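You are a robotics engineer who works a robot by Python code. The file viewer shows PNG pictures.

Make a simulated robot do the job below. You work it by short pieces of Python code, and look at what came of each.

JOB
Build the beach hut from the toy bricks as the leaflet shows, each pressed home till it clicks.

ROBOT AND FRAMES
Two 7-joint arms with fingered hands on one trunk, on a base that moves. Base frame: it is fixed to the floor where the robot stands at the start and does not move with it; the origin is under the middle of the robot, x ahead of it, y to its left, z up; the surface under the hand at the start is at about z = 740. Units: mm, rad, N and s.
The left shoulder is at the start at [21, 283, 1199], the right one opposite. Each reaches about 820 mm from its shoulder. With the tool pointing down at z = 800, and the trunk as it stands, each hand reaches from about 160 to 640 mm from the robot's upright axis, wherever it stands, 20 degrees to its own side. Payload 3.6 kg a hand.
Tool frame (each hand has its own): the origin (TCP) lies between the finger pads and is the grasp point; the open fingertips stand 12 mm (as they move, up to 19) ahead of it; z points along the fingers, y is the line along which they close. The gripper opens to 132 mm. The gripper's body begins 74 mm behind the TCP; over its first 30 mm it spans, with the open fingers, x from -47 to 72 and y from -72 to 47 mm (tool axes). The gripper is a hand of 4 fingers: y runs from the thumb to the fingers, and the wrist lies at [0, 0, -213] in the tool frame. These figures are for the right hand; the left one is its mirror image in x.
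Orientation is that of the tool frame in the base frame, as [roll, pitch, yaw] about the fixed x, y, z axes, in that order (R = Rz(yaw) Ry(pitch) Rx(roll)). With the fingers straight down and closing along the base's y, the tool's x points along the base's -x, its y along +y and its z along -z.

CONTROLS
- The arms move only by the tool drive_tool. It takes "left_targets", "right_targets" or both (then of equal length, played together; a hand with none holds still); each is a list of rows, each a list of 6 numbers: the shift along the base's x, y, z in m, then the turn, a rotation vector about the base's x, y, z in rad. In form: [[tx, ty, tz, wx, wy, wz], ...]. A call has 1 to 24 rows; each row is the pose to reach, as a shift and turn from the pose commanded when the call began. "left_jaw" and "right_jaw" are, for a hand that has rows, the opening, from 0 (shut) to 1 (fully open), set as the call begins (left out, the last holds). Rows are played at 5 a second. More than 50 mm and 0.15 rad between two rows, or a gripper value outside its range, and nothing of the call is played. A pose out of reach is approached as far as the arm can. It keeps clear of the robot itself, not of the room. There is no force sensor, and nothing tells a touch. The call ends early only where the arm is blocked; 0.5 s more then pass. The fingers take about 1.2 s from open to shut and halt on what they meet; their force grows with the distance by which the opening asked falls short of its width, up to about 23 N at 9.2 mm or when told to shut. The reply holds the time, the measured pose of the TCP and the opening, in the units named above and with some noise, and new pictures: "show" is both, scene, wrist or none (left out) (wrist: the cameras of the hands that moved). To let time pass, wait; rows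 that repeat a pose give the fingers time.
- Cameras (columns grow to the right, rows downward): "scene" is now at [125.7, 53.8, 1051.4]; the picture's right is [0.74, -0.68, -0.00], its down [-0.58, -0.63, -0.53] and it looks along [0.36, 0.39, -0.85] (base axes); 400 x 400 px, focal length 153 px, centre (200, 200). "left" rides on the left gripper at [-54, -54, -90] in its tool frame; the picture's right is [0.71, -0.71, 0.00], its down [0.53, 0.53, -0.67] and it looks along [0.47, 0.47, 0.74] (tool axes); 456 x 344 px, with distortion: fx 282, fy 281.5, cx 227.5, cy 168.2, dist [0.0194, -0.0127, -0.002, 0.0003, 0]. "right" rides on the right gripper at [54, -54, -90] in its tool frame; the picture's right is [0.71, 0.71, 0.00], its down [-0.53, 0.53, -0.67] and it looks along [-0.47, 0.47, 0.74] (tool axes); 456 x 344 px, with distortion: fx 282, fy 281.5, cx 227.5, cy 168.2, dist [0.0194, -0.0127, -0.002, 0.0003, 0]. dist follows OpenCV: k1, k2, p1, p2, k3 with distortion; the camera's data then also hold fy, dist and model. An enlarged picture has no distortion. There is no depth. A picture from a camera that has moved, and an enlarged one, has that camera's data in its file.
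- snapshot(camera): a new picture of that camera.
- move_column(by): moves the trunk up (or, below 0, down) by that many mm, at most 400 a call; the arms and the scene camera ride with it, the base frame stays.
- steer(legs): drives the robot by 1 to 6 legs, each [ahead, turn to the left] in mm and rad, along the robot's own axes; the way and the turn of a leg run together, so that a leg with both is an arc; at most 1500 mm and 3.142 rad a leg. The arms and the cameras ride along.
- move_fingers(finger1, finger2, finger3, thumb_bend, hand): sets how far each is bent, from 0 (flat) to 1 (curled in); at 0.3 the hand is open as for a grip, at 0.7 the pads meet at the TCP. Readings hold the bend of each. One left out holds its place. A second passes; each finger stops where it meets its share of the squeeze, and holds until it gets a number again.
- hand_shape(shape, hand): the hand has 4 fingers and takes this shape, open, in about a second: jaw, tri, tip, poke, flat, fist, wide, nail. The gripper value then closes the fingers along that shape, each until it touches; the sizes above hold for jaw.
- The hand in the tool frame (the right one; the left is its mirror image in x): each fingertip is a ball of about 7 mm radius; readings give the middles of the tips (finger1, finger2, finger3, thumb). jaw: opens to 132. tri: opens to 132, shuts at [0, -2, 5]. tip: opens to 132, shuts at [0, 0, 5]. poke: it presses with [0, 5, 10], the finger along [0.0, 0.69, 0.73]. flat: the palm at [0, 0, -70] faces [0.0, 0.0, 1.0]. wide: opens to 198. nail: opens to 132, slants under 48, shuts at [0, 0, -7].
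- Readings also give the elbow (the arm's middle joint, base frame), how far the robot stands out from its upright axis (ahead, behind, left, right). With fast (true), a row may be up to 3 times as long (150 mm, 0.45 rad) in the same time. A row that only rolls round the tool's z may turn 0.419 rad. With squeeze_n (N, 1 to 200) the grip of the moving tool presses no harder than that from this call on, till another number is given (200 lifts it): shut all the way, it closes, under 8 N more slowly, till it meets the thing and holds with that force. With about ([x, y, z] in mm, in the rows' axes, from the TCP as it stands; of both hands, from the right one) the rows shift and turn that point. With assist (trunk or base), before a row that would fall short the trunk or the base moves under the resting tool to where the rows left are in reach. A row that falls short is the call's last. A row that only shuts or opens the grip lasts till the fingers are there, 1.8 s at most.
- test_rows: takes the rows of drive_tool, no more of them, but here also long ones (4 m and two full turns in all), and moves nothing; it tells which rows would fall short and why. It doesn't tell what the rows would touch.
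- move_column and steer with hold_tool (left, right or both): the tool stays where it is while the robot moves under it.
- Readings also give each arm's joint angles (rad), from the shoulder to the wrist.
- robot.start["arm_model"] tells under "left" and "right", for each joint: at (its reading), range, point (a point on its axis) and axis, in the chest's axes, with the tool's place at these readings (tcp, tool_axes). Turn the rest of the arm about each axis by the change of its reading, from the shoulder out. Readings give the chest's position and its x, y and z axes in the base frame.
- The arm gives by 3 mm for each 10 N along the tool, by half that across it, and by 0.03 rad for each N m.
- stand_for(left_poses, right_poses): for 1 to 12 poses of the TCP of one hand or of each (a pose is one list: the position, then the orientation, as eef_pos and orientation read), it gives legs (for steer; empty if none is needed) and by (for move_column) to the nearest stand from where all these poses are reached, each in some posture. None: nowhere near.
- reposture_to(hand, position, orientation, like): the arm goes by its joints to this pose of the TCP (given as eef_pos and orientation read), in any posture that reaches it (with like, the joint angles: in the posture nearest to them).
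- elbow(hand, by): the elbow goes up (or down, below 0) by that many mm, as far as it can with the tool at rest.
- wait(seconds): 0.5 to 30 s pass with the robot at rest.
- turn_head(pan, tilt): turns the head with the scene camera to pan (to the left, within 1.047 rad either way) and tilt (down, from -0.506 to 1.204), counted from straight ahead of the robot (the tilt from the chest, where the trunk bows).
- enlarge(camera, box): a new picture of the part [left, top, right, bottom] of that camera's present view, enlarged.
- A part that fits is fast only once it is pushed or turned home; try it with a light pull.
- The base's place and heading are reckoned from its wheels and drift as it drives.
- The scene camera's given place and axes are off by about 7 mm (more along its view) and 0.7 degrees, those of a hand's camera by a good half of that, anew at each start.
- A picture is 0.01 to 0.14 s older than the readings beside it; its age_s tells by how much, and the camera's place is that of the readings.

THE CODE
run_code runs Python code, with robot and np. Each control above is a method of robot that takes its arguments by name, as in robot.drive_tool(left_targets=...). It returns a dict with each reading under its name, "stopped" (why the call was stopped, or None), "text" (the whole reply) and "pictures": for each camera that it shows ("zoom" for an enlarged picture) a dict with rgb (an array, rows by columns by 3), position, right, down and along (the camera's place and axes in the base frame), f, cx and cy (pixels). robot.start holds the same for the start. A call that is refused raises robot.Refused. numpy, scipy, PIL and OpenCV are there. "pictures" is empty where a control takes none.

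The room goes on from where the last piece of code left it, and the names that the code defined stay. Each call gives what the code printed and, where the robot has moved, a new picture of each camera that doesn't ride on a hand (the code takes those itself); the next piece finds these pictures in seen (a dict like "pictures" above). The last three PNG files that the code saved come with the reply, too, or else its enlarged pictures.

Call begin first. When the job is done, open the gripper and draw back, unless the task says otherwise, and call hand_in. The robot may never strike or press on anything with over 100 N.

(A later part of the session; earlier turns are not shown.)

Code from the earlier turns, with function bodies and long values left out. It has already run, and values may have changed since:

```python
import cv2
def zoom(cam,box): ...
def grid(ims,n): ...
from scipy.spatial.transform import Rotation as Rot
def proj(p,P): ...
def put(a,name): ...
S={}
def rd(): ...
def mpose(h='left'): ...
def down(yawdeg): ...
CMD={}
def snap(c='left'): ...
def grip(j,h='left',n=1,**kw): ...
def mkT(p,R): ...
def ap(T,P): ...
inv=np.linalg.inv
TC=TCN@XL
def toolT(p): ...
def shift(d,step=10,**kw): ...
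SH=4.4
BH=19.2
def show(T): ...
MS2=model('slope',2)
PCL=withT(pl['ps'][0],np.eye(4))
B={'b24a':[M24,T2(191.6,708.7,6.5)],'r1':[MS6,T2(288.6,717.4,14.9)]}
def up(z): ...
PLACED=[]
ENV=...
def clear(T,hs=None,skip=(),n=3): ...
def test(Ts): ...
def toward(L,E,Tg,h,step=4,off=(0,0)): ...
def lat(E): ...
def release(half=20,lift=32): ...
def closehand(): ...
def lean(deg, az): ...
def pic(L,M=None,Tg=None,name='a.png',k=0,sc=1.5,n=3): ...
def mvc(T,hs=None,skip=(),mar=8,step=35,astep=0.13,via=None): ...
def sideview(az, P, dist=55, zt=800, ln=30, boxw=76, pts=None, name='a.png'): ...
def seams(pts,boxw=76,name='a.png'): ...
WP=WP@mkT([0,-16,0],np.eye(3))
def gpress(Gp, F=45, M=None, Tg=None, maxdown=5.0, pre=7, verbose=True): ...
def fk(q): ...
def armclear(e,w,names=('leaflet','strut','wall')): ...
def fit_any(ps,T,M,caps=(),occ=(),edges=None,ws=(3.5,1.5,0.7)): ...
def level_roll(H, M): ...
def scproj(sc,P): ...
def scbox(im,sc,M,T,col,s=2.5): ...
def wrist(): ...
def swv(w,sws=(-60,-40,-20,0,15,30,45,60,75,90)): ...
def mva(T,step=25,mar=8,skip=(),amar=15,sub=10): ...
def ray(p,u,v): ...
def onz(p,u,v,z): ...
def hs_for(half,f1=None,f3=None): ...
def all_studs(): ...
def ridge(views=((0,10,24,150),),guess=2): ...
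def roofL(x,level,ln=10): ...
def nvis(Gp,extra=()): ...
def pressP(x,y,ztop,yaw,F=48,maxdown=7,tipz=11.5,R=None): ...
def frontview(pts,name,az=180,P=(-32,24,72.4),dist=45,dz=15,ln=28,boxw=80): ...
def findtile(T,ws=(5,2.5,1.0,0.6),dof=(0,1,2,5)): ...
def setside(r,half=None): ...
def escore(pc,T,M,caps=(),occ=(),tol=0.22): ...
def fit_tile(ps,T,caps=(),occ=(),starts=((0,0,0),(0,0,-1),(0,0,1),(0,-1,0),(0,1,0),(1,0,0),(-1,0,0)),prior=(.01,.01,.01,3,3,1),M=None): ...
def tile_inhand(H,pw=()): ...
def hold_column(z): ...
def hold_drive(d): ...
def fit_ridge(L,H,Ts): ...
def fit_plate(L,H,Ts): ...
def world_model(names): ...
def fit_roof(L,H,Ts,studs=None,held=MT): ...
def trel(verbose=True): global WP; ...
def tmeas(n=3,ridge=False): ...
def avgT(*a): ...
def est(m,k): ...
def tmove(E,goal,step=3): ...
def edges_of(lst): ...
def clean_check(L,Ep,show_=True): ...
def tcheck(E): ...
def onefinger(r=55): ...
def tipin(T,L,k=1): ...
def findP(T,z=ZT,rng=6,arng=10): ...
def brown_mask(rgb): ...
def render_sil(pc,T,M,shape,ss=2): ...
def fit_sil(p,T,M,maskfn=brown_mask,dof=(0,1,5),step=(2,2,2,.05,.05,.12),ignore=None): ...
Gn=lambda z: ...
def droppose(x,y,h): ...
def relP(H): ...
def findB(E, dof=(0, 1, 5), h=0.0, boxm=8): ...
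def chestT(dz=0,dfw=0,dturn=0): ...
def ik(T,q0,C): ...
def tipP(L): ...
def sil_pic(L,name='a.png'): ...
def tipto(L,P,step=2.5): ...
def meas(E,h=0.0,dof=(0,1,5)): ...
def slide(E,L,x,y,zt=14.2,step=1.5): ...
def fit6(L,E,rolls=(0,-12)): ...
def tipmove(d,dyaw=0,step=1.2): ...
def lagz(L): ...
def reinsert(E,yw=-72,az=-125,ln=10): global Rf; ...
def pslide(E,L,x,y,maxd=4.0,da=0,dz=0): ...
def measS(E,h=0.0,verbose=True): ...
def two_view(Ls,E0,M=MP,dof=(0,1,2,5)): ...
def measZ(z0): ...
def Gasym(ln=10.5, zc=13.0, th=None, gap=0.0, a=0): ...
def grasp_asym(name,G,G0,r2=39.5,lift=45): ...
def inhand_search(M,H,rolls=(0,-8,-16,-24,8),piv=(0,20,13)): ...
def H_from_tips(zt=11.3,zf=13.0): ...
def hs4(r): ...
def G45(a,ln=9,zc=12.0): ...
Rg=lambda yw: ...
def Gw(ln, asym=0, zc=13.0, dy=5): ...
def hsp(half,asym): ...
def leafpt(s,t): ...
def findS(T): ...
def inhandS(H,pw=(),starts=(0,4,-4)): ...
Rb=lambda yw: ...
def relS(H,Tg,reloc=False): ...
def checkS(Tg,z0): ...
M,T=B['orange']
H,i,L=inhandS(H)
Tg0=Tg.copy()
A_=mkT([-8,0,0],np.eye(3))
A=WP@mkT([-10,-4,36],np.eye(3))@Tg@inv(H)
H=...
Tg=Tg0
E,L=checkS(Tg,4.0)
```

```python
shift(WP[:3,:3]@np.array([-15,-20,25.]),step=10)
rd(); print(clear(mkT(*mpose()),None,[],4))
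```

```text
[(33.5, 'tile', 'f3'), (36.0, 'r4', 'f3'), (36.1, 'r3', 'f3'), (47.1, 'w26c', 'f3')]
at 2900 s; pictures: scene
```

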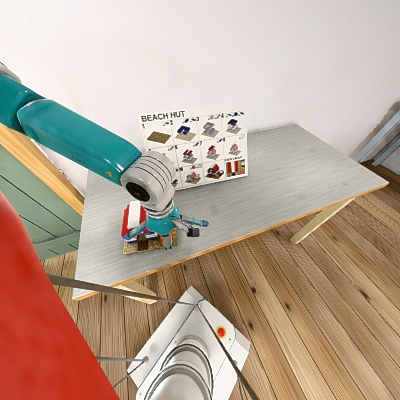

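```python
closehand()
print(S['left_fingertips'])
for yaw in (-135,-45,45,135):
    for dy in (1.0,2.0):
        Gp=Tg@mkT([0,dy,BH+SH+3.5+12],down(yaw))
        print(yaw,dy,clear(WP@up(-4)@Gp,None,['yellow'],2),nvis(Gp,[(M,Tg)]))
```

```text
[[-4.2, 0.6, 6.2], [-0.1, 6.6, 5.5], [4.9, -0.2, 5.6], [0.4, -4.1, 5.0]]
-135 1.0 [(2.1, 'r2', 'f3'), (6.0, 'arch', 'f3')] 18
-135 2.0 [(1.5, 'r2', 'f3'), (5.2, 'arch', 'f3')] 18
-45 1.0 [(1.5, 'r2', 'f2'), (5.1, 'arch', 'f2')] 20
-45 2.0 [(0.8, 'r2', 'f2'), (4.3, 'arch', 'f2')] 21
45 1.0 [(2.5, 'r2', 'f1'), (6.5, 'arch', 'f1')] 12
45 2.0 [(1.9, 'r2', 'f1'), (5.7, 'arch', 'f1')] 12
135 1.0 [(3.3, 'r2', 'f4'), (7.5, 'arch', 'f4')] 8
135 2.0 [(2.7, 'r2', 'f4'), (6.8, 'arch', 'f4')] 7
at 2906 s; pictures: scene
```

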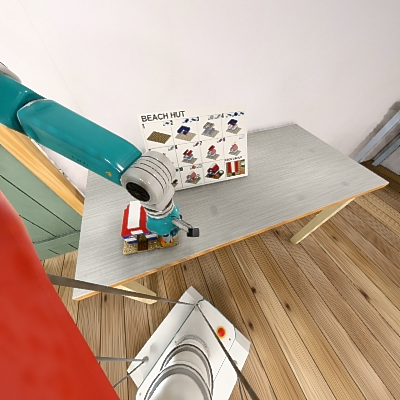

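```python
for yaw in (-135,-45):
  for ln,az in ((5,-135),(8,-135),(5,-90),(8,-90),(5,180),(8,180)):
    for dy in (2.0,3.5):
        R=lean(ln,az)@down(yaw)
        tipc=np.array([0,dy,BH+SH+3.5+7])
        Gp=Tg@mkT(tipc-R@np.array([0,0,5.5]),R)
        print(yaw,ln,az,dy,clear(WP@up(-5)@Gp,None,['yellow'],2),nvis(Gp,[(M,Tg)]),np.round(ap(inv(Tg)@Gp,np.array(S['left_fingertips'])),1).tolist() if (ln,az)==(5,-135) else '')
```

```text
-135 5 -135 2.0 [(3.6, 'r2', 'f3'), (6.8, 'arch', 'f3')] 19 [[-2.5, -1.3, 33.0], [4.6, -2.7, 34.1], [3.3, 5.6, 34.4], [-2.6, 5.2, 34.6]]
-135 5 -135 3.5 [(2.1, 'r2', 'f3'), (5.5, 'arch', 'f3')] 20 [[-2.5, 0.2, 33.0], [4.6, -1.2, 34.1], [3.3, 7.1, 34.4], [-2.6, 6.7, 34.6]]
-135 8 -135 2.0 [(4.4, 'r2', 'f3'), (7.9, 'arch', 'f3')] 19 
-135 8 -135 3.5 [(2.9, 'r2', 'f3'), (6.5, 'arch', 'f3')] 20 
-135 5 -90 2.0 [(3.7, 'r2', 'f3'), (6.9, 'arch', 'f3')] 19 
-135 5 -90 3.5 [(2.6, 'r2', 'f3'), (5.5, 'arch', 'f3')] 19 
-135 8 -90 2.0 [(5.1, 'r2', 'f3'), (7.9, 'arch', 'f3')] 19 
-135 8 -90 3.5 [(3.6, 'r2', 'f3'), (6.6, 'arch', 'f3')] 20 
-135 5 180 2.0 [(2.5, 'r2', 'f3'), (5.8, 'arch', 'f3')] 18 
-135 5 180 3.5 [(1.0, 'r2', 'f3'), (4.4, 'arch', 'f3')] 19 
-135 8 180 2.0 [(2.5, 'r2', 'f3'), (6.2, 'arch', 'f3')] 18 
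-135 8 180 3.5 [(1.0, 'r2', 'f3'), (4.8, 'arch', 'f3')] 18 
-45 5 -135 2.0 [(2.5, 'r2', 'f2'), (5.8, 'arch', 'f2')] 18 [[3.4, -0.5, 33.5], [4.7, 6.6, 34.7], [-3.6, 5.3, 34.0], [-3.2, -0.6, 34.2]]
-45 5 -135 3.5 [(1.0, 'r2', 'f2'), (4.5, 'arch', 'f2')] 18 [[3.4, 1.0, 33.5], [4.7, 8.1, 34.7], [-3.6, 6.8, 34.0], [-3.2, 0.9, 34.2]]
-45 8 -135 2.0 [(3.2, 'r2', 'f2'), (6.9, 'arch', 'f2')] 18 
-45 8 -135 3.5 [(2.0, 'r2', 'f2'), (5.6, 'arch', 'f2')] 18 
-45 5 -90 2.0 [(2.9, 'r2', 'f2'), (5.8, 'arch', 'f2')] 20 
-45 5 -90 3.5 [(1.4, 'r2', 'f2'), (4.5, 'arch', 'f2')] 20 
-45 8 -90 2.0 [(4.0, 'r2', 'f2'), (6.9, 'arch', 'f2')] 18 
-45 8 -90 3.5 [(2.5, 'r2', 'f2'), (5.6, 'arch', 'f2')] 18 
-45 5 180 2.0 [(1.3, 'r2', 'f2'), (4.7, 'arch', 'f2')] 21 
-45 5 180 3.5 [(-0.2, 'r2', 'f2'), (3.4, 'arch', 'f2')] 20 
-45 8 180 2.0 [(1.3, 'r2', 'f2'), (5.1, 'arch', 'f2')] 21 
-45 8 180 3.5 [(-0.1, 'r2', 'f2'), (3.8, 'arch', 'f2')] 20
at 2906 s; pictures: none, as the robot has not moved
```

```python
R=lean(6,-100)@down(-135)
Gp=Tg@mkT(np.array([0,2.3,BH+SH+3.5+7])-R@np.array([0,0,5.0]),R)
cur=inv(WP)@mkT(*mpose())
V1=WP@mkT(cur[:3,3],Gp[:3,:3]); V2=WP@mkT([Gp[0,3]-6,Gp[1,3]-10,Gp[2,3]+28],Gp[:3,:3])
print(test([V1,V2,WP@up(16)@Gp,WP@up(-18)@Gp]))
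print([clear(T,None,[],1) for T in (V1,V2,WP@up(16)@Gp,WP@up(7)@Gp)])
```

```text
every row is in reach
[[(44.4, 'r2', 'f3')], [(27.9, 'r2', 'f3')], [(12.3, 'r2', 'f3')], [(8.0, 'r2', 'f3')]]
at 2906 s; pictures: scene
```

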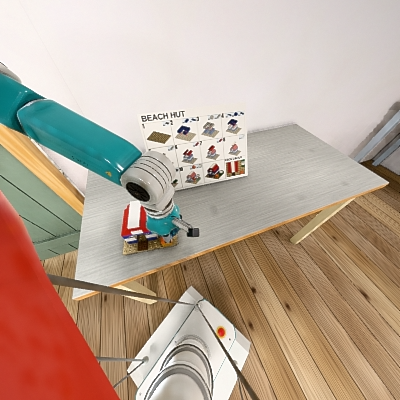

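```python
mvc(WP@up(16)@Gp,via=[V1,V2],mar=5,step=12)
rd(); print(S['left_joint angles'],armclear(np.array(S['left_elbow']),wrist()))
E,L=checkS(Tg,4.0)
pic(L,MS2,Tg,'a.png',k=0)
put(L['ps'][-1]['rgb'],'b.png')
```

```text
[0.562, 0.871, -1.543, 1.833, -2.424, 1.122, -1.717] [252, 210, 320]
check [-0.99 -0.28  2.85  0.07  1.75 -0.11] {'nr': 1, 'er': 0.356, 'ne': 58, 'ee': 0.058} (50, 58) 31
at 2910 s; pictures: scene, a.png, b.png
```

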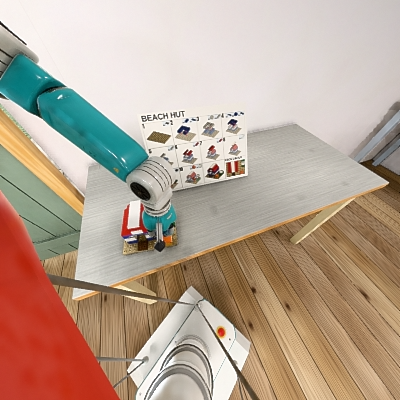

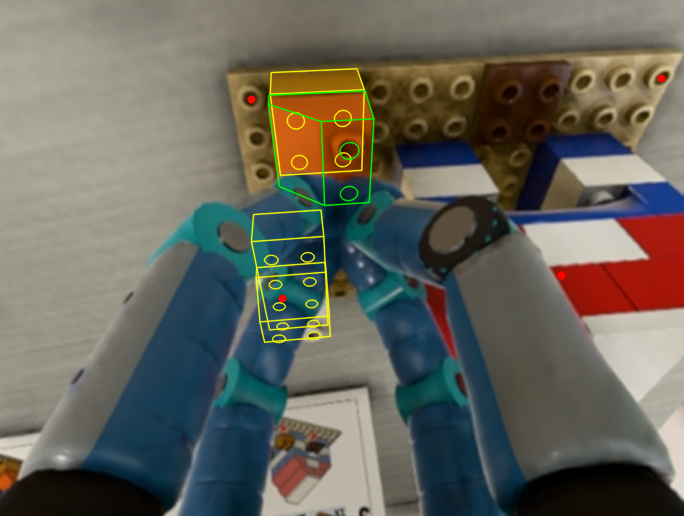

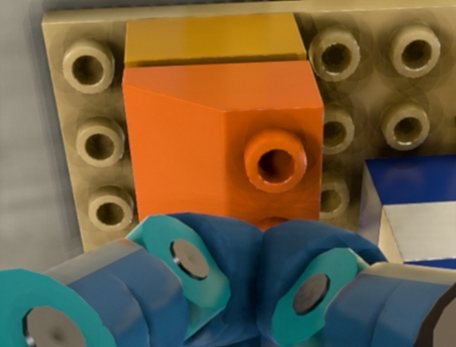

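```python
ok=gpress(Gp,F=46,M=M,Tg=Tg,maxdown=7)
print(ok)
E,L=checkS(Tg,0.5)
pic(L,MS2,Tg,'a.png',k=0)
put(L['ps'][-1]['rgb'],'b.png')
print(np.round(WP[:3,3],1))
```

```text
press [[-0.5, -0.2, 1.5], [-1.2, 0.0, -1.0, 5], [-0.9, -0.5, -3.1, 18], [0.1, -0.0, -4.3, 34], [-0.1, 0.1, -4.4, 47]] [[0.1, 6.5, 5.0], [-0.7, -4.0, 3.7]]
True
check [-0.02 -0.29  0.11 -1.01  0.68 -0.22] {'nr': 1, 'er': 0.348, 'ne': 55, 'ee': 0.064} (50, 55) 30
[274.3 539.7 750.6]
at 2921 s; pictures: scene, a.png, b.png
```

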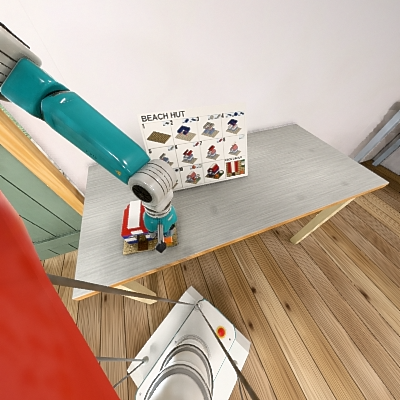

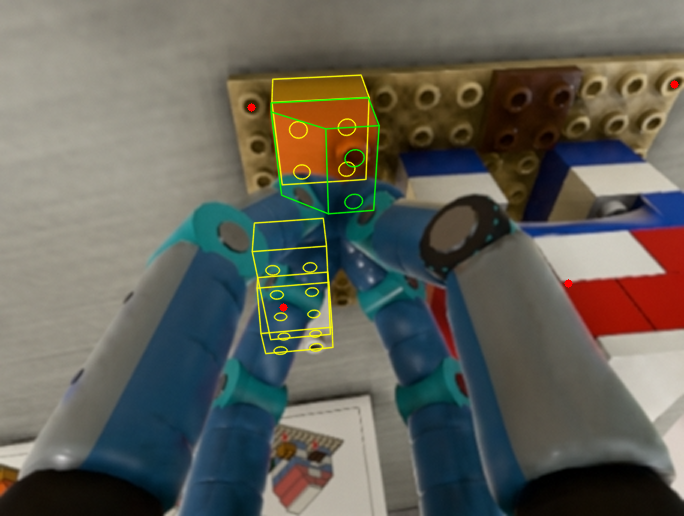

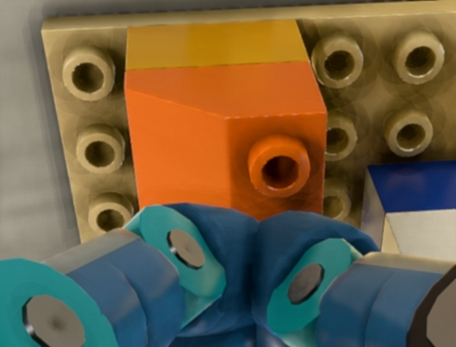

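```python
PLACED.append(('orange',M,Tg))
shift(WP[:3,:3]@np.array([-5,-8,15.]),step=10)
mvc(mkT(CMD['left'][0]+np.array([-5,-25,70.]),CMD['left'][1]),mar=5,step=20)
grip(0.9); rd()
print(clear(mkT(*mpose()),None,[],3))
sideview(-90,[-48,-72,14.8],dist=50,zt=795,ln=28,pts=[[-48,-72,14.8],[-48,-72,-4],[10,-72,14.8]])
```

```text
[(66.7, 'tile', 'f3'), (70.6, 'r3', 'f3'), (76.4, 'r2', 'f3')]
at 2929 s; pictures: scene, a.png
```

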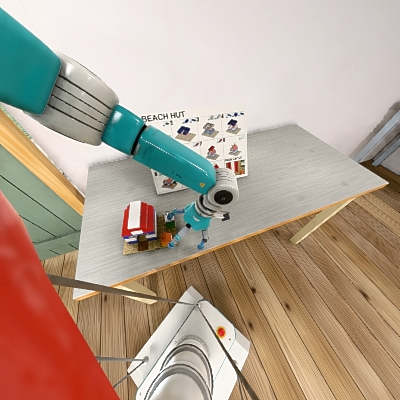

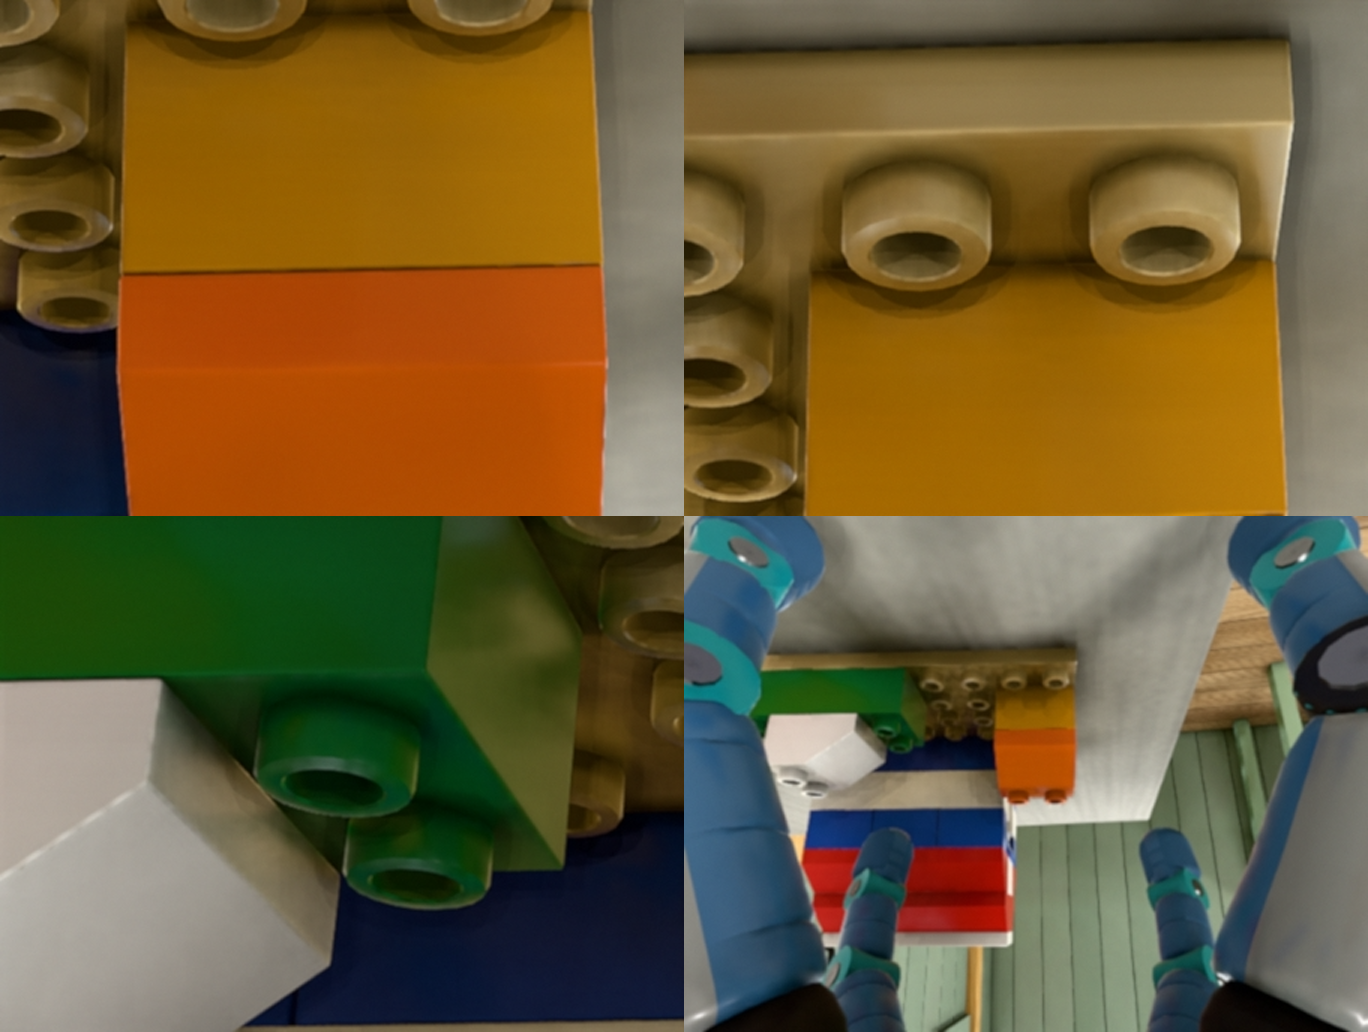

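```python
p=seams([[-38,-72,14.8],[-58,-72,14.8],[24,-88,14.8]],boxw=40)
rd(); p=snap(); Wc=toolT(p)@TC
uv=proj(PCL,ap(inv(Wc)@WP,np.array([-48,-72,14.8]))); print(uv)
l=int(uv[0]-38); t=int(uv[1]-28)
z=zoom('left',[l,t,l+76,t+57]); im=z['rgb'].astype(float); print(im.shape)
for x in (120,200,280,350):
    col=im[:,x-4:x+5].mean(1); j=np.argmin(col[130:220,0])+130
    print(x,j,np.round(col[j-5:j+6,0]).astype(int))
```

```text
[232.987144   141.53484689]
(347, 456, 3)
120 177 [158 157 148 126  99  90 117 148 163 169 172]
200 175 [157 157 151 135 111  92 107 139 159 166 170]
280 174 [161 158 149 127 103 102 132 158 170 172 174]
350 172 [168 167 162 148 125 106 121 153 172 178 181]
at 2930 s; pictures: scene, a.png
```

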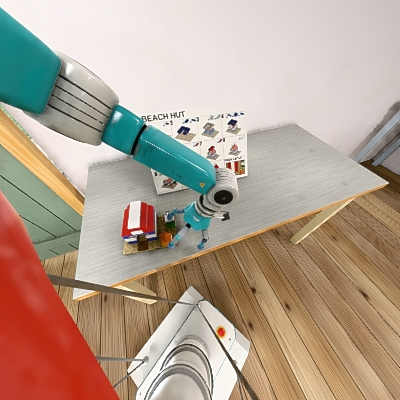

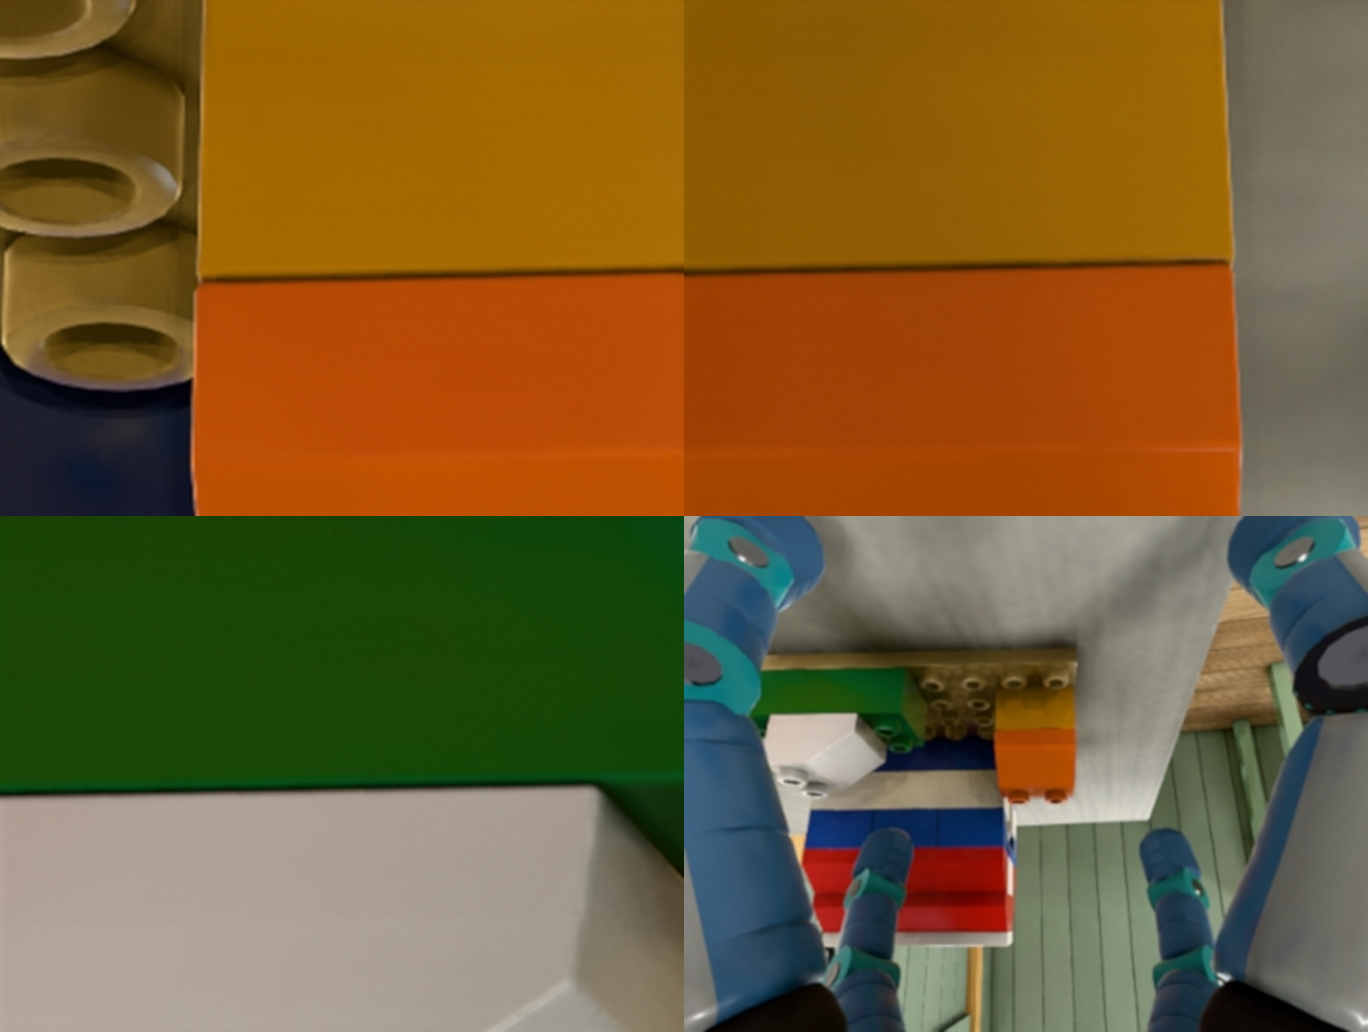

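```python
a=np.radians(180); Pw=ap(WP,np.array([-64,-56,14.8])); 
R=lean(25,180)@down(225); T=mkT([Pw[0]-50,Pw[1],795],R)
print(test([T]))
R=down(225); T0=mkT([Pw[0]-80,Pw[1],790],R); print(test([T0]))
print(S['left_joint angles'])
```

```text
every row is in reach
every row is in reach
[0.634, 0.414, -1.365, 1.166, -2.162, 1.494, -0.529]
at 2930 s; pictures: scene
```

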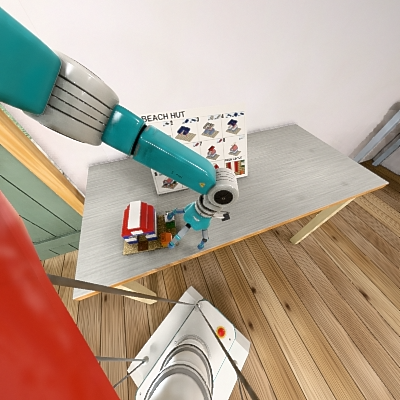

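```python
cur=mkT(*mpose())
T=mkT([178,Pw[1]-8,812],lean(8,180)@down(225))
Vs=[mkT([cur[0,3],cur[1,3]-10,880],cur[:3,:3]),mkT([200,440,890],down(-90)),mkT([178,Pw[1]-8,880],T[:3,:3])]
print([clear(t,None,[],1) for t in Vs+[T]]); print(test(Vs+[T]))
for V in Vs: mva(V,step=40,mar=8)
```

```text
[[(96.0, 'r3', 'f2')], [(58.0, 'r3', 'f3')], [(38.3, 'tile', 'f3')], [(9.4, 'r2', 'f3')]]
every row is in reach
[232.5, 409.2, 880.7] [0.696, 0.552, -1.295, 1.503, -2.087, 1.695, -0.396] [319.8, 560.1, 1182.4] [244, 241, 371]
[200.6, 441.5, 888.3] [0.611, 0.881, -1.466, 2.046, -2.435, 1.246, -0.859] [357.2, 654.9, 1215.5] [254, 212, 316]
[179.7, 474.4, 880.6] [0.724, 0.826, -1.765, 2.135, -2.648, 1.325, -1.314] [361.9, 622.5, 1220.4] [244, 216, 317]
at 2940 s; pictures: scene
```

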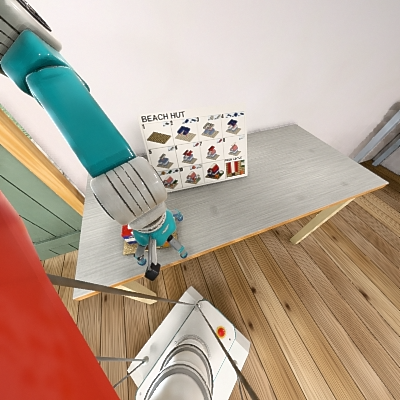

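```python
T=mkT([172,Pw[1]-14,822],lean(8,180)@down(225))
mva(T,step=30,mar=10)
p=seams([[-64,-56,14.8],[-64,24,0],[-32,0,60]],boxw=76)
```

```text
[171.4, 468.6, 819.2] [0.651, 0.71, -1.787, 1.897, -2.705, 1.208, -1.332] [336.1, 613.8, 1189.3] [241, 223, 344]
at 2943 s; pictures: scene, a.png
```

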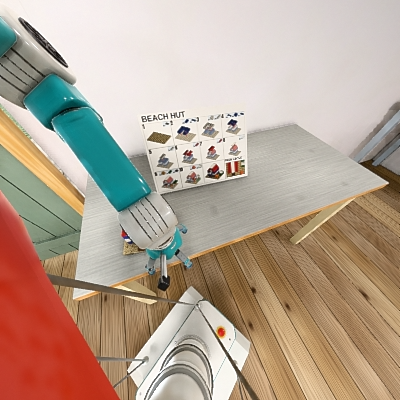

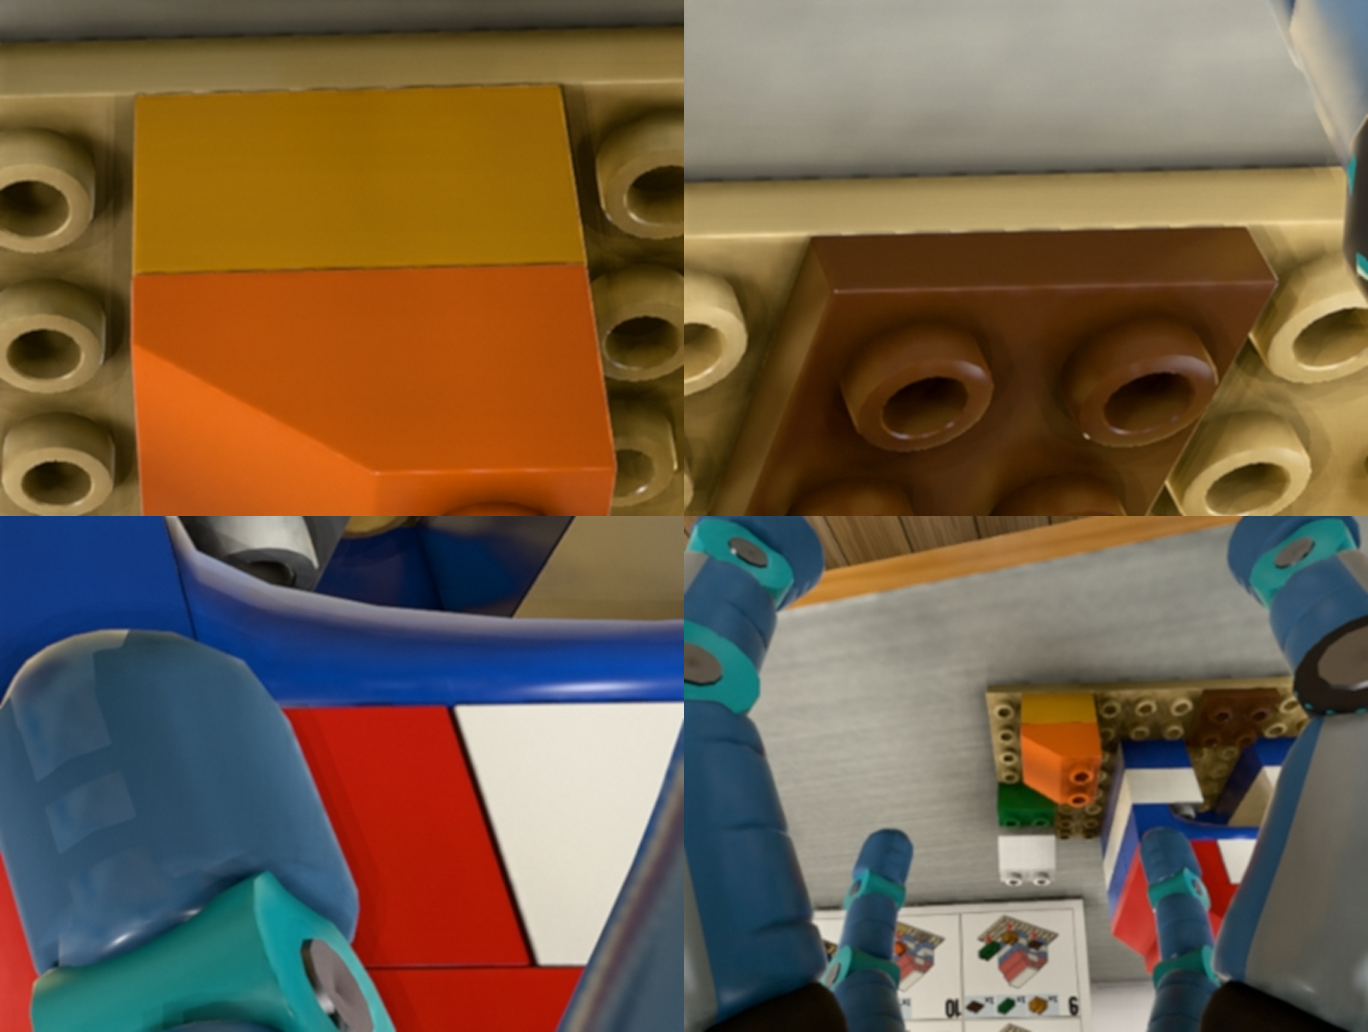

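```python
mva(mkT([178,470,900],lean(4,180)@down(225)),step=40,mar=10)
mva(mkT([215,470,935],down(-90)),step=40,mar=10)
for n,m,t in PLACED: print(n,np.round(t[:3,3],1),round(np.degrees(np.arctan2(t[1,0],t[0,0]))))
print(np.round(ENV['leaflet']['V'][:4]))
for zt,dist,ln in((850,80,0),(860,75,10),(800,88,0)):
    Pw=ap(WP,np.array([16,88,60.])); T=mkT([Pw[0],Pw[1]+dist,zt],lean(ln,90)@down(135))
    print(zt,test([mkT([250,560,935],down(0)),mkT([T[0,3],T[1,3],935],down(90)),T]),clear(T,None,[],2))
```

```text
[179.5, 469.3, 897.7] [0.761, 0.874, -1.74, 2.176, -2.564, 1.267, -1.351] [371.2, 627.5, 1239.1] [253, 217, 307]
[216.0, 469.5, 934.9] [0.654, 1.058, -1.468, 2.238, -2.381, 1.248, -0.834] [379.3, 680.8, 1259.8] [280, 212, 289]
b24a [ 0.  56.  -4.4] 0
b26a [48.  24.  -4.4] -90
b24b [ 0.  -8.  -4.4] 180
w22 [48.  24.  14.8] 0
w26a [16.  56.  14.8] 0
w26b [16.  -8.  14.8] 0
b26b [48. 24. 34.] -90
b22b [16. 56. 34.] 90
b22a [16. -8. 34.] 90
arch [-16.  24.  34.] 90
w26c [16.  24.  53.2] 180
r2 [16.  -8.  53.2] 0
r1 [16.  56.  53.2] 180
r3 [16.   8.  72.4] 0
r4 [16.  40.  72.4] 180
tile [16.  24.  91.6] 0
brown [-48.   24.   -4.4] 0
yellow [-48.  -56.   -4.4] 0
green [ 32.  -72.   -4.4] 0
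wslope [ 32.  -72.   14.8] -90
orange [-48.  -56.   14.8] 0
[[ 416.  521.  740.]
 [ 494.   94.  740.]
 [ 573.  549. 1008.]
 [ 651.  122. 1008.]]
850 left hand would fall short: row 3 (row 3: joint 5, 7 at its end (1 is at the shoulder); short by 3.0 mm and 0.14 rad; another posture of the arm reaches the last pose; with assist the robot looks for a place from which the rows are in reach) [(50.4, 'r1', 'f3'), (55.2, 'r4', 'f3')]
860 left hand would fall short: row 3 (row 3: joint 5, 7 at its end (1 is at the shoulder); short by 5.0 mm and 0.401 rad; another posture of the arm reaches the last pose; with assist the robot looks for a place from which the rows are in reach) [(56.2, 'r4', 'f3'), (61.0, 'r1', 'f3')]
800 left hand would fall short: row 3 (row 3: joint 5, 7 at its end (1 is at the shoulder); short by 5.0 mm and 0.157 rad; another posture of the arm reaches the last pose; with assist the robot looks for a place from which the rows are in reach) [(45.6, 'b26b', 'f3'), (45.6, 'r1', 'f3')]
at 2948 s; pictures: scene
```

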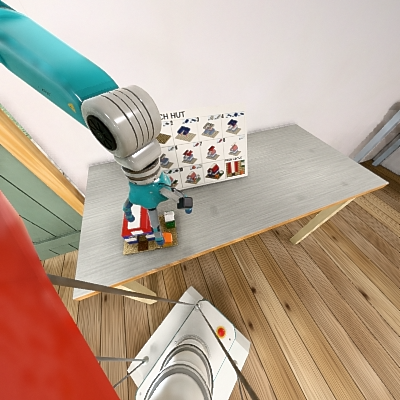

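```python
for yaw in (-225,-205,-180):
  for zt in (850,):
    az=yaw-45; Pw=ap(WP,np.array([16,72,60.])); a=np.radians(az)
    T=mkT([Pw[0]+60*np.cos(a),Pw[1]+70*np.sin(a),zt],down(yaw))
    print(yaw,np.round(T[:3,3]),test([mkT([250,560,935],down(-140)),mkT([T[0,3],T[1,3],935],down(yaw)),T]),clear(T,None,[],2))
print(robot.start['arm_model']['left'] if False else [ (j['range']) for j in robot.start['arm_model']['left']['joints']] if 'joints' in robot.start['arm_model']['left'] else robot.start['arm_model']['left'].keys())
```

```text
-225 [288. 682. 850.] every row is in reach [(30.9, 'r4', 'f3'), (33.9, 'r1', 'f3')]
-205 [268. 678. 850.] every row is in reach [(19.6, 'r4', 'f2'), (24.5, 'r1', 'f2')]
-180 [246. 662. 850.] every row is in reach [(5.3, 'r4', 'f2'), (6.7, 'tile', 'f2')]
dict_keys(['at', 'range', 'point', 'axis', 'slides', 'tcp', 'tool_axes'])
at 2948 s; pictures: scene
```

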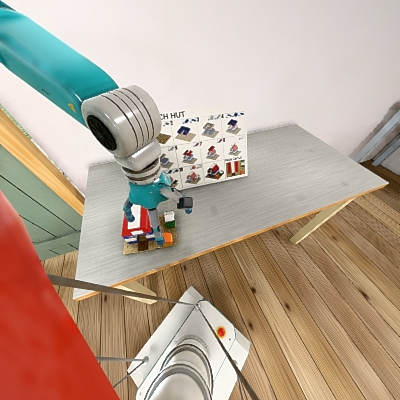

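```python
mva(mkT([250,560,935],down(-140)),step=40,mar=10)
mva(mkT([275,660,935],down(-195)),step=40,mar=10)
mva(mkT([286,690,935],down(-225)),step=40,mar=10)
mva(mkT([286,690,850],down(-225)),step=30,mar=10)
p=seams([[-10,40,91.6],[42,40,91.6],[16,72,53.2]],boxw=90)
```

```text
[252.1, 559.8, 935.0] [0.714, 1.344, -1.724, 2.314, -2.489, 0.979, -1.716] [388.0, 739.7, 1330.4] [289, 240, 269]
[274.7, 662.8, 936.8] [0.74, 1.604, -2.012, 2.306, -2.717, 0.675, -2.681] [369.0, 793.5, 1390.6] [290, 252, 276]
[286.7, 690.8, 933.4] [-0.286, 1.595, -0.864, 2.236, -2.482, 0.744, 2.63] [312.2, 867.9, 1375.7] [290, 237, 317]
[287.0, 689.9, 850.5] [-0.229, 1.34, -0.937, 1.969, -2.529, 0.735, 2.524] [297.6, 865.8, 1294.1] [255, 221, 332]
at 2971 s; pictures: scene, a.png
```

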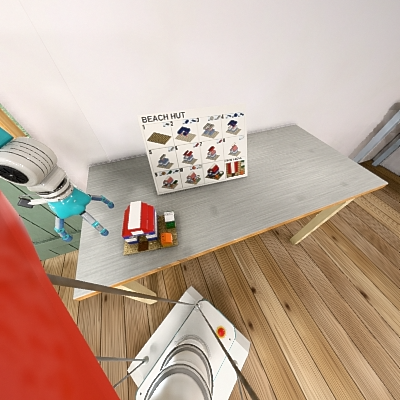

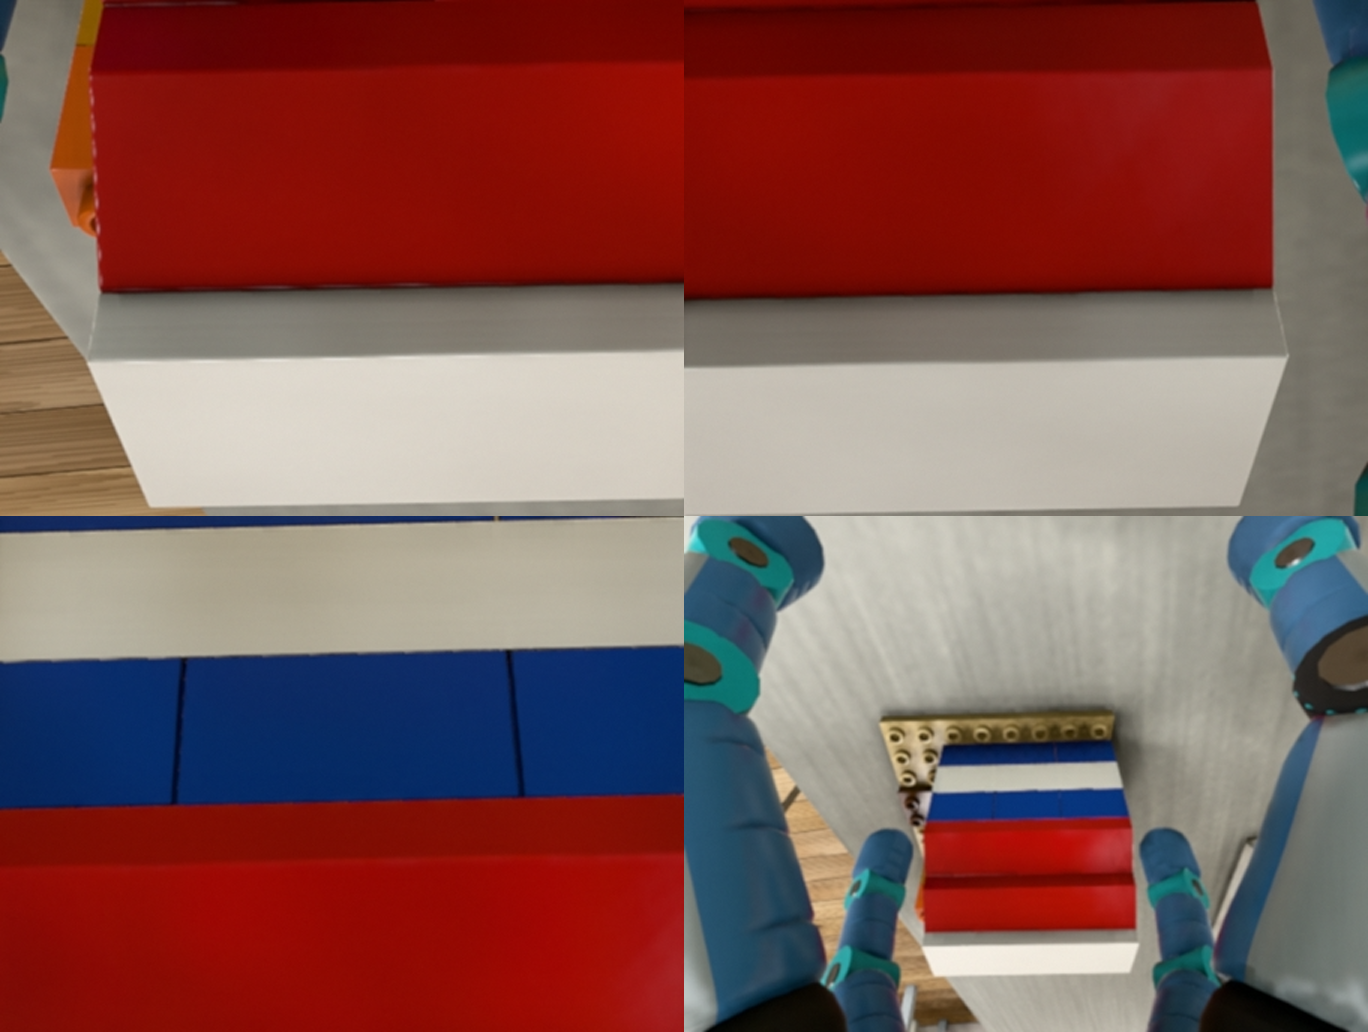

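```python
mva(mkT([286,690,812],down(-225)),step=30,mar=10)
p=seams([[-20,56,76],[52,56,76],[-20,40,91.6],[52,40,91.6],[16,72,5]],boxw=76)
```

```text
[286.5, 690.0, 811.2] [-0.199, 1.232, -0.965, 1.82, -2.522, 0.703, 2.447] [288.0, 856.3, 1262.6] [238, 219, 343]
at 2973 s; pictures: scene, a.png
```

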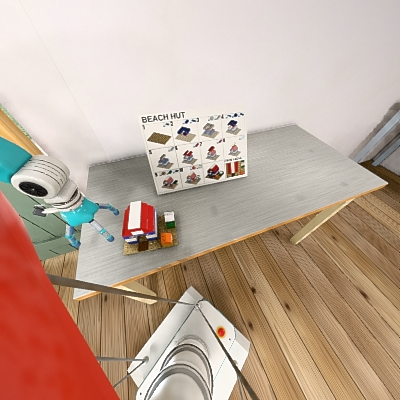

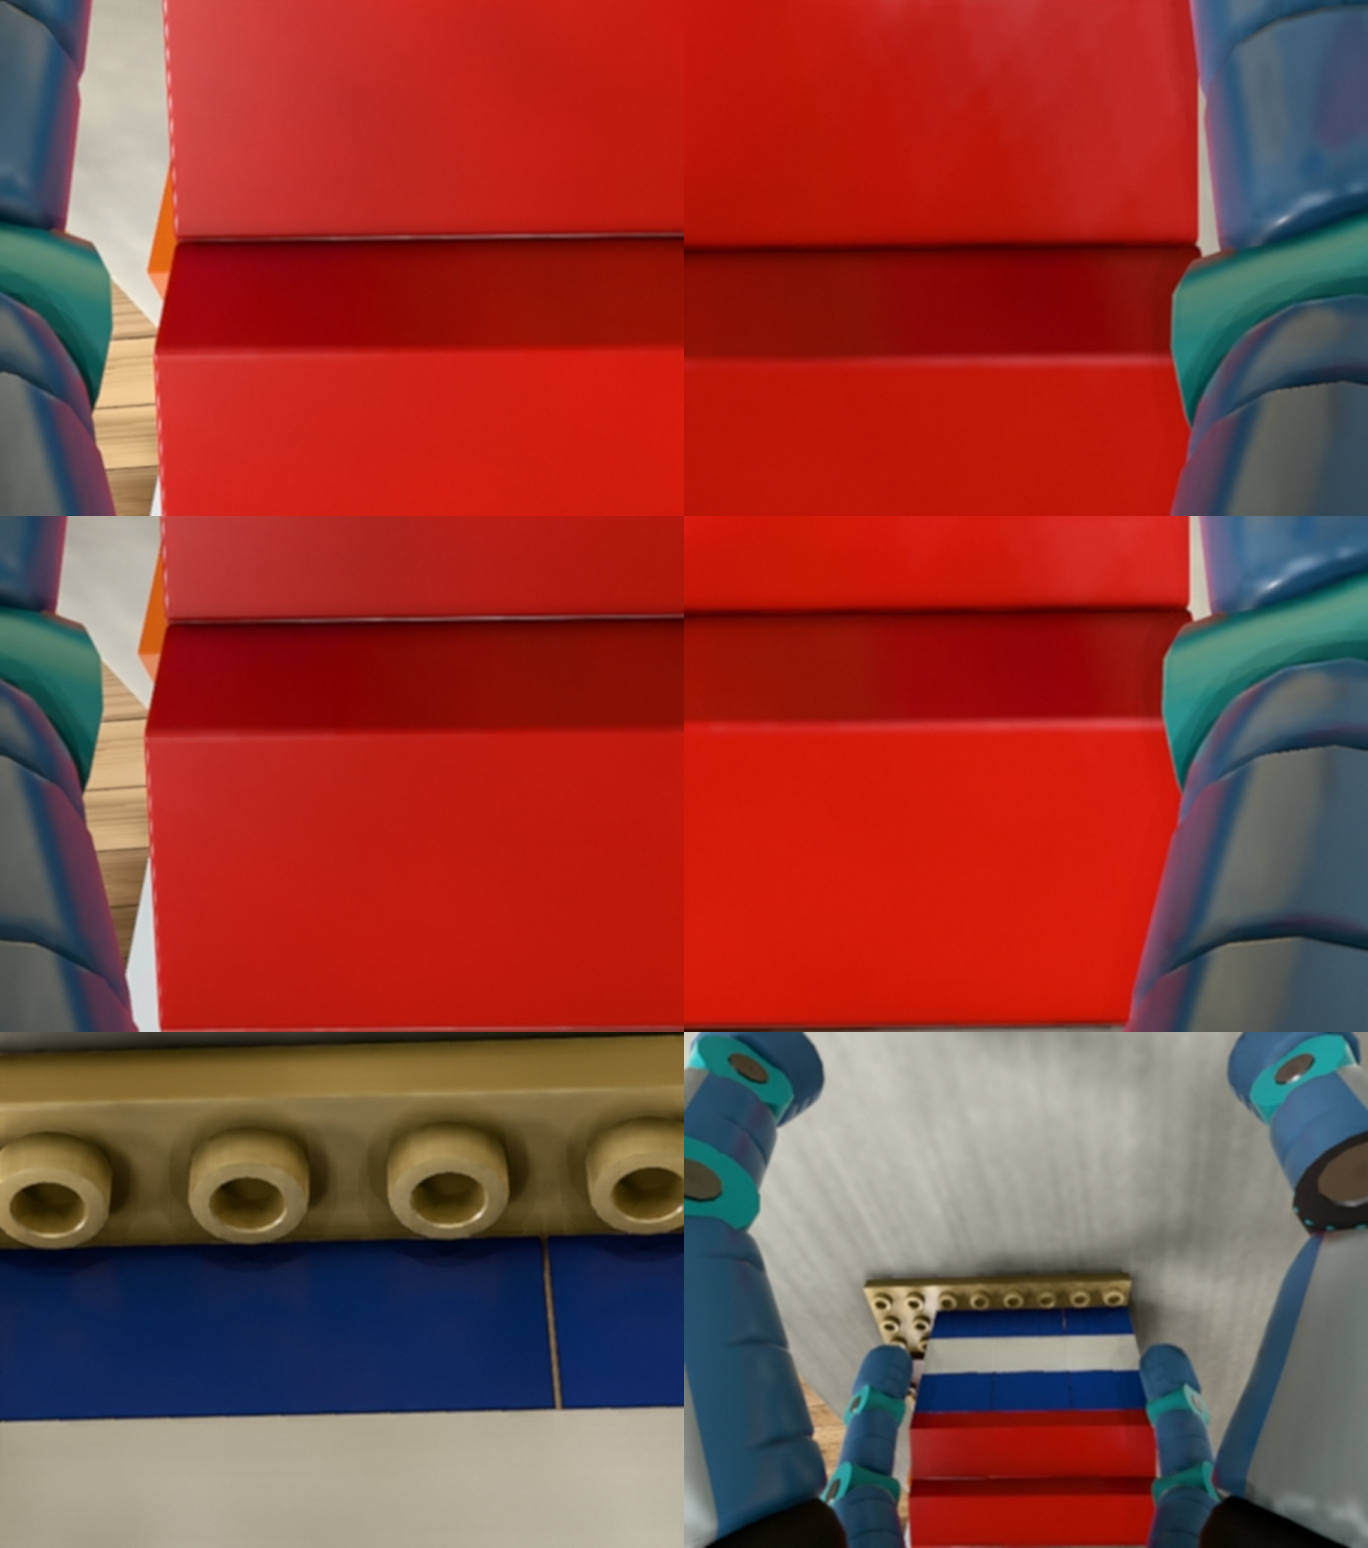

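```python
mva(mkT([286,700,960],down(-225)),step=40,mar=10)
z1=robot.enlarge(camera='scene',box=[190,135,256,201])['pictures']['zoom']['rgb']
z2=robot.enlarge(camera='scene',box=[114,192,184,262])['pictures']['zoom']['rgb']
z3=robot.enlarge(camera='scene',box=[140,140,206,206])['pictures']['zoom']['rgb']
put(grid([cv2.resize(z,(700,700),interpolation=cv2.INTER_CUBIC) for z in (z3,z1,z2)],2),'a.png')
import os,glob
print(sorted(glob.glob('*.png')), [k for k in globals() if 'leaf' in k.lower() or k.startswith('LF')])
```

```text
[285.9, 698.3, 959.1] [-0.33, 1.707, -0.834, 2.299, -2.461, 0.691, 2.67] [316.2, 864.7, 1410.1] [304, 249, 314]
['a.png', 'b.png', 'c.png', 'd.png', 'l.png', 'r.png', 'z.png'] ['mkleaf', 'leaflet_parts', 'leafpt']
at 2978 s; pictures: scene, a.png
```

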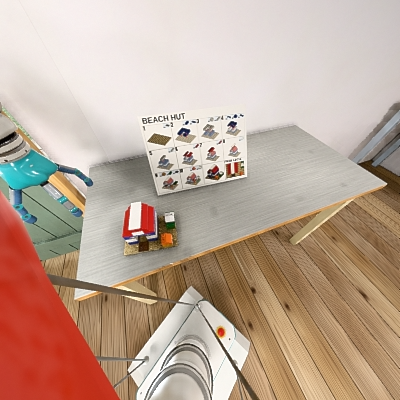

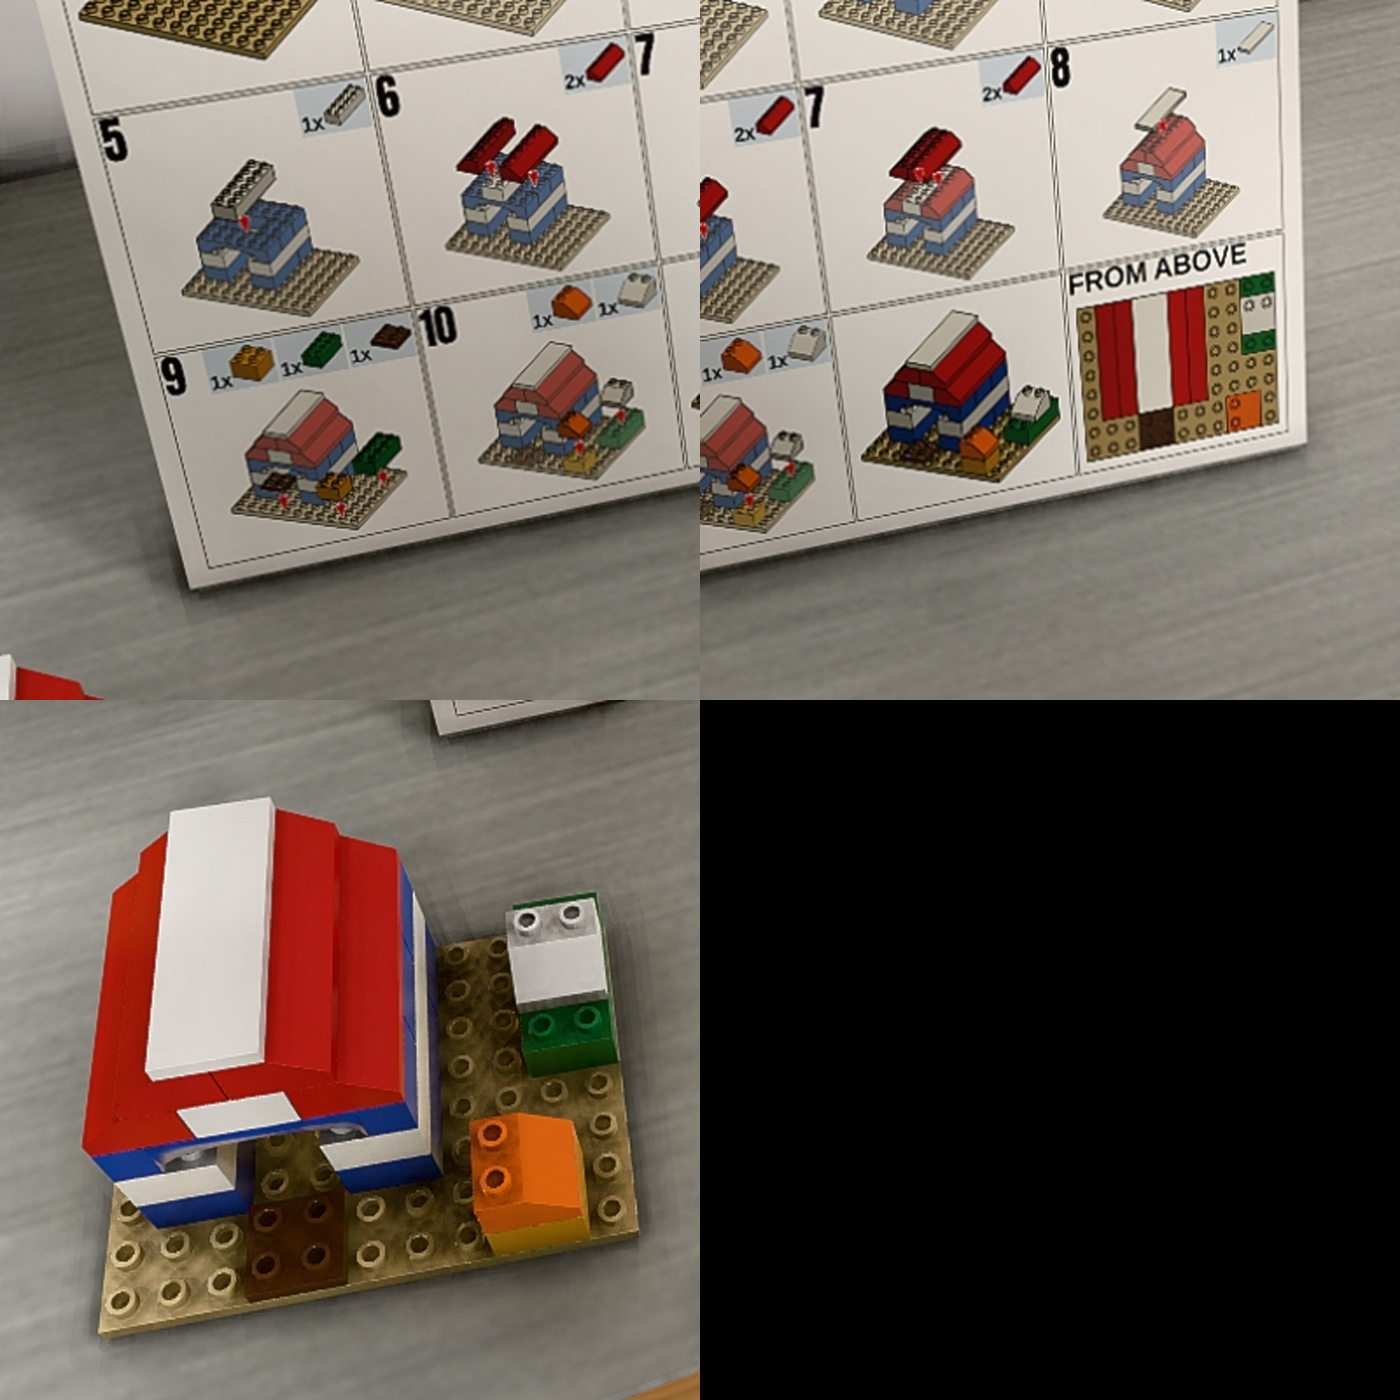

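```python
grip(1.0); robot.wait(seconds=3); rd()
print(S['left_eef_pos'],S['right_eef_pos'],clear(mkT(*mpose()),None,[],3),np.round(WP[:3,3],1))
z1=robot.enlarge(camera='scene',box=[220,153,250,183])['pictures']['zoom']['rgb']
z2=robot.enlarge(camera='scene',box=[114,192,184,262])['pictures']['zoom']['rgb']
z3=robot.enlarge(camera='scene',box=[65,90,245,300])['pictures']['zoom']['rgb']
z4=robot.enlarge(camera='scene',box=[210,90,395,275])['pictures']['zoom']['rgb']
put(grid([cv2.resize(z,(640,640),interpolation=cv2.INTER_CUBIC) for z in (z1,z2,z3,z4)],2),'a.png')
```

```text
[286.2, 698.4, 958.8] [-196.5, 78.8, 1240.9] [(116.9, 'tile', 'f3'), (120.7, 'r4', 'f3'), (127.9, 'r1', 'f2')] [274.3 539.7 750.6]
at 2982 s; pictures: scene, a.png
```

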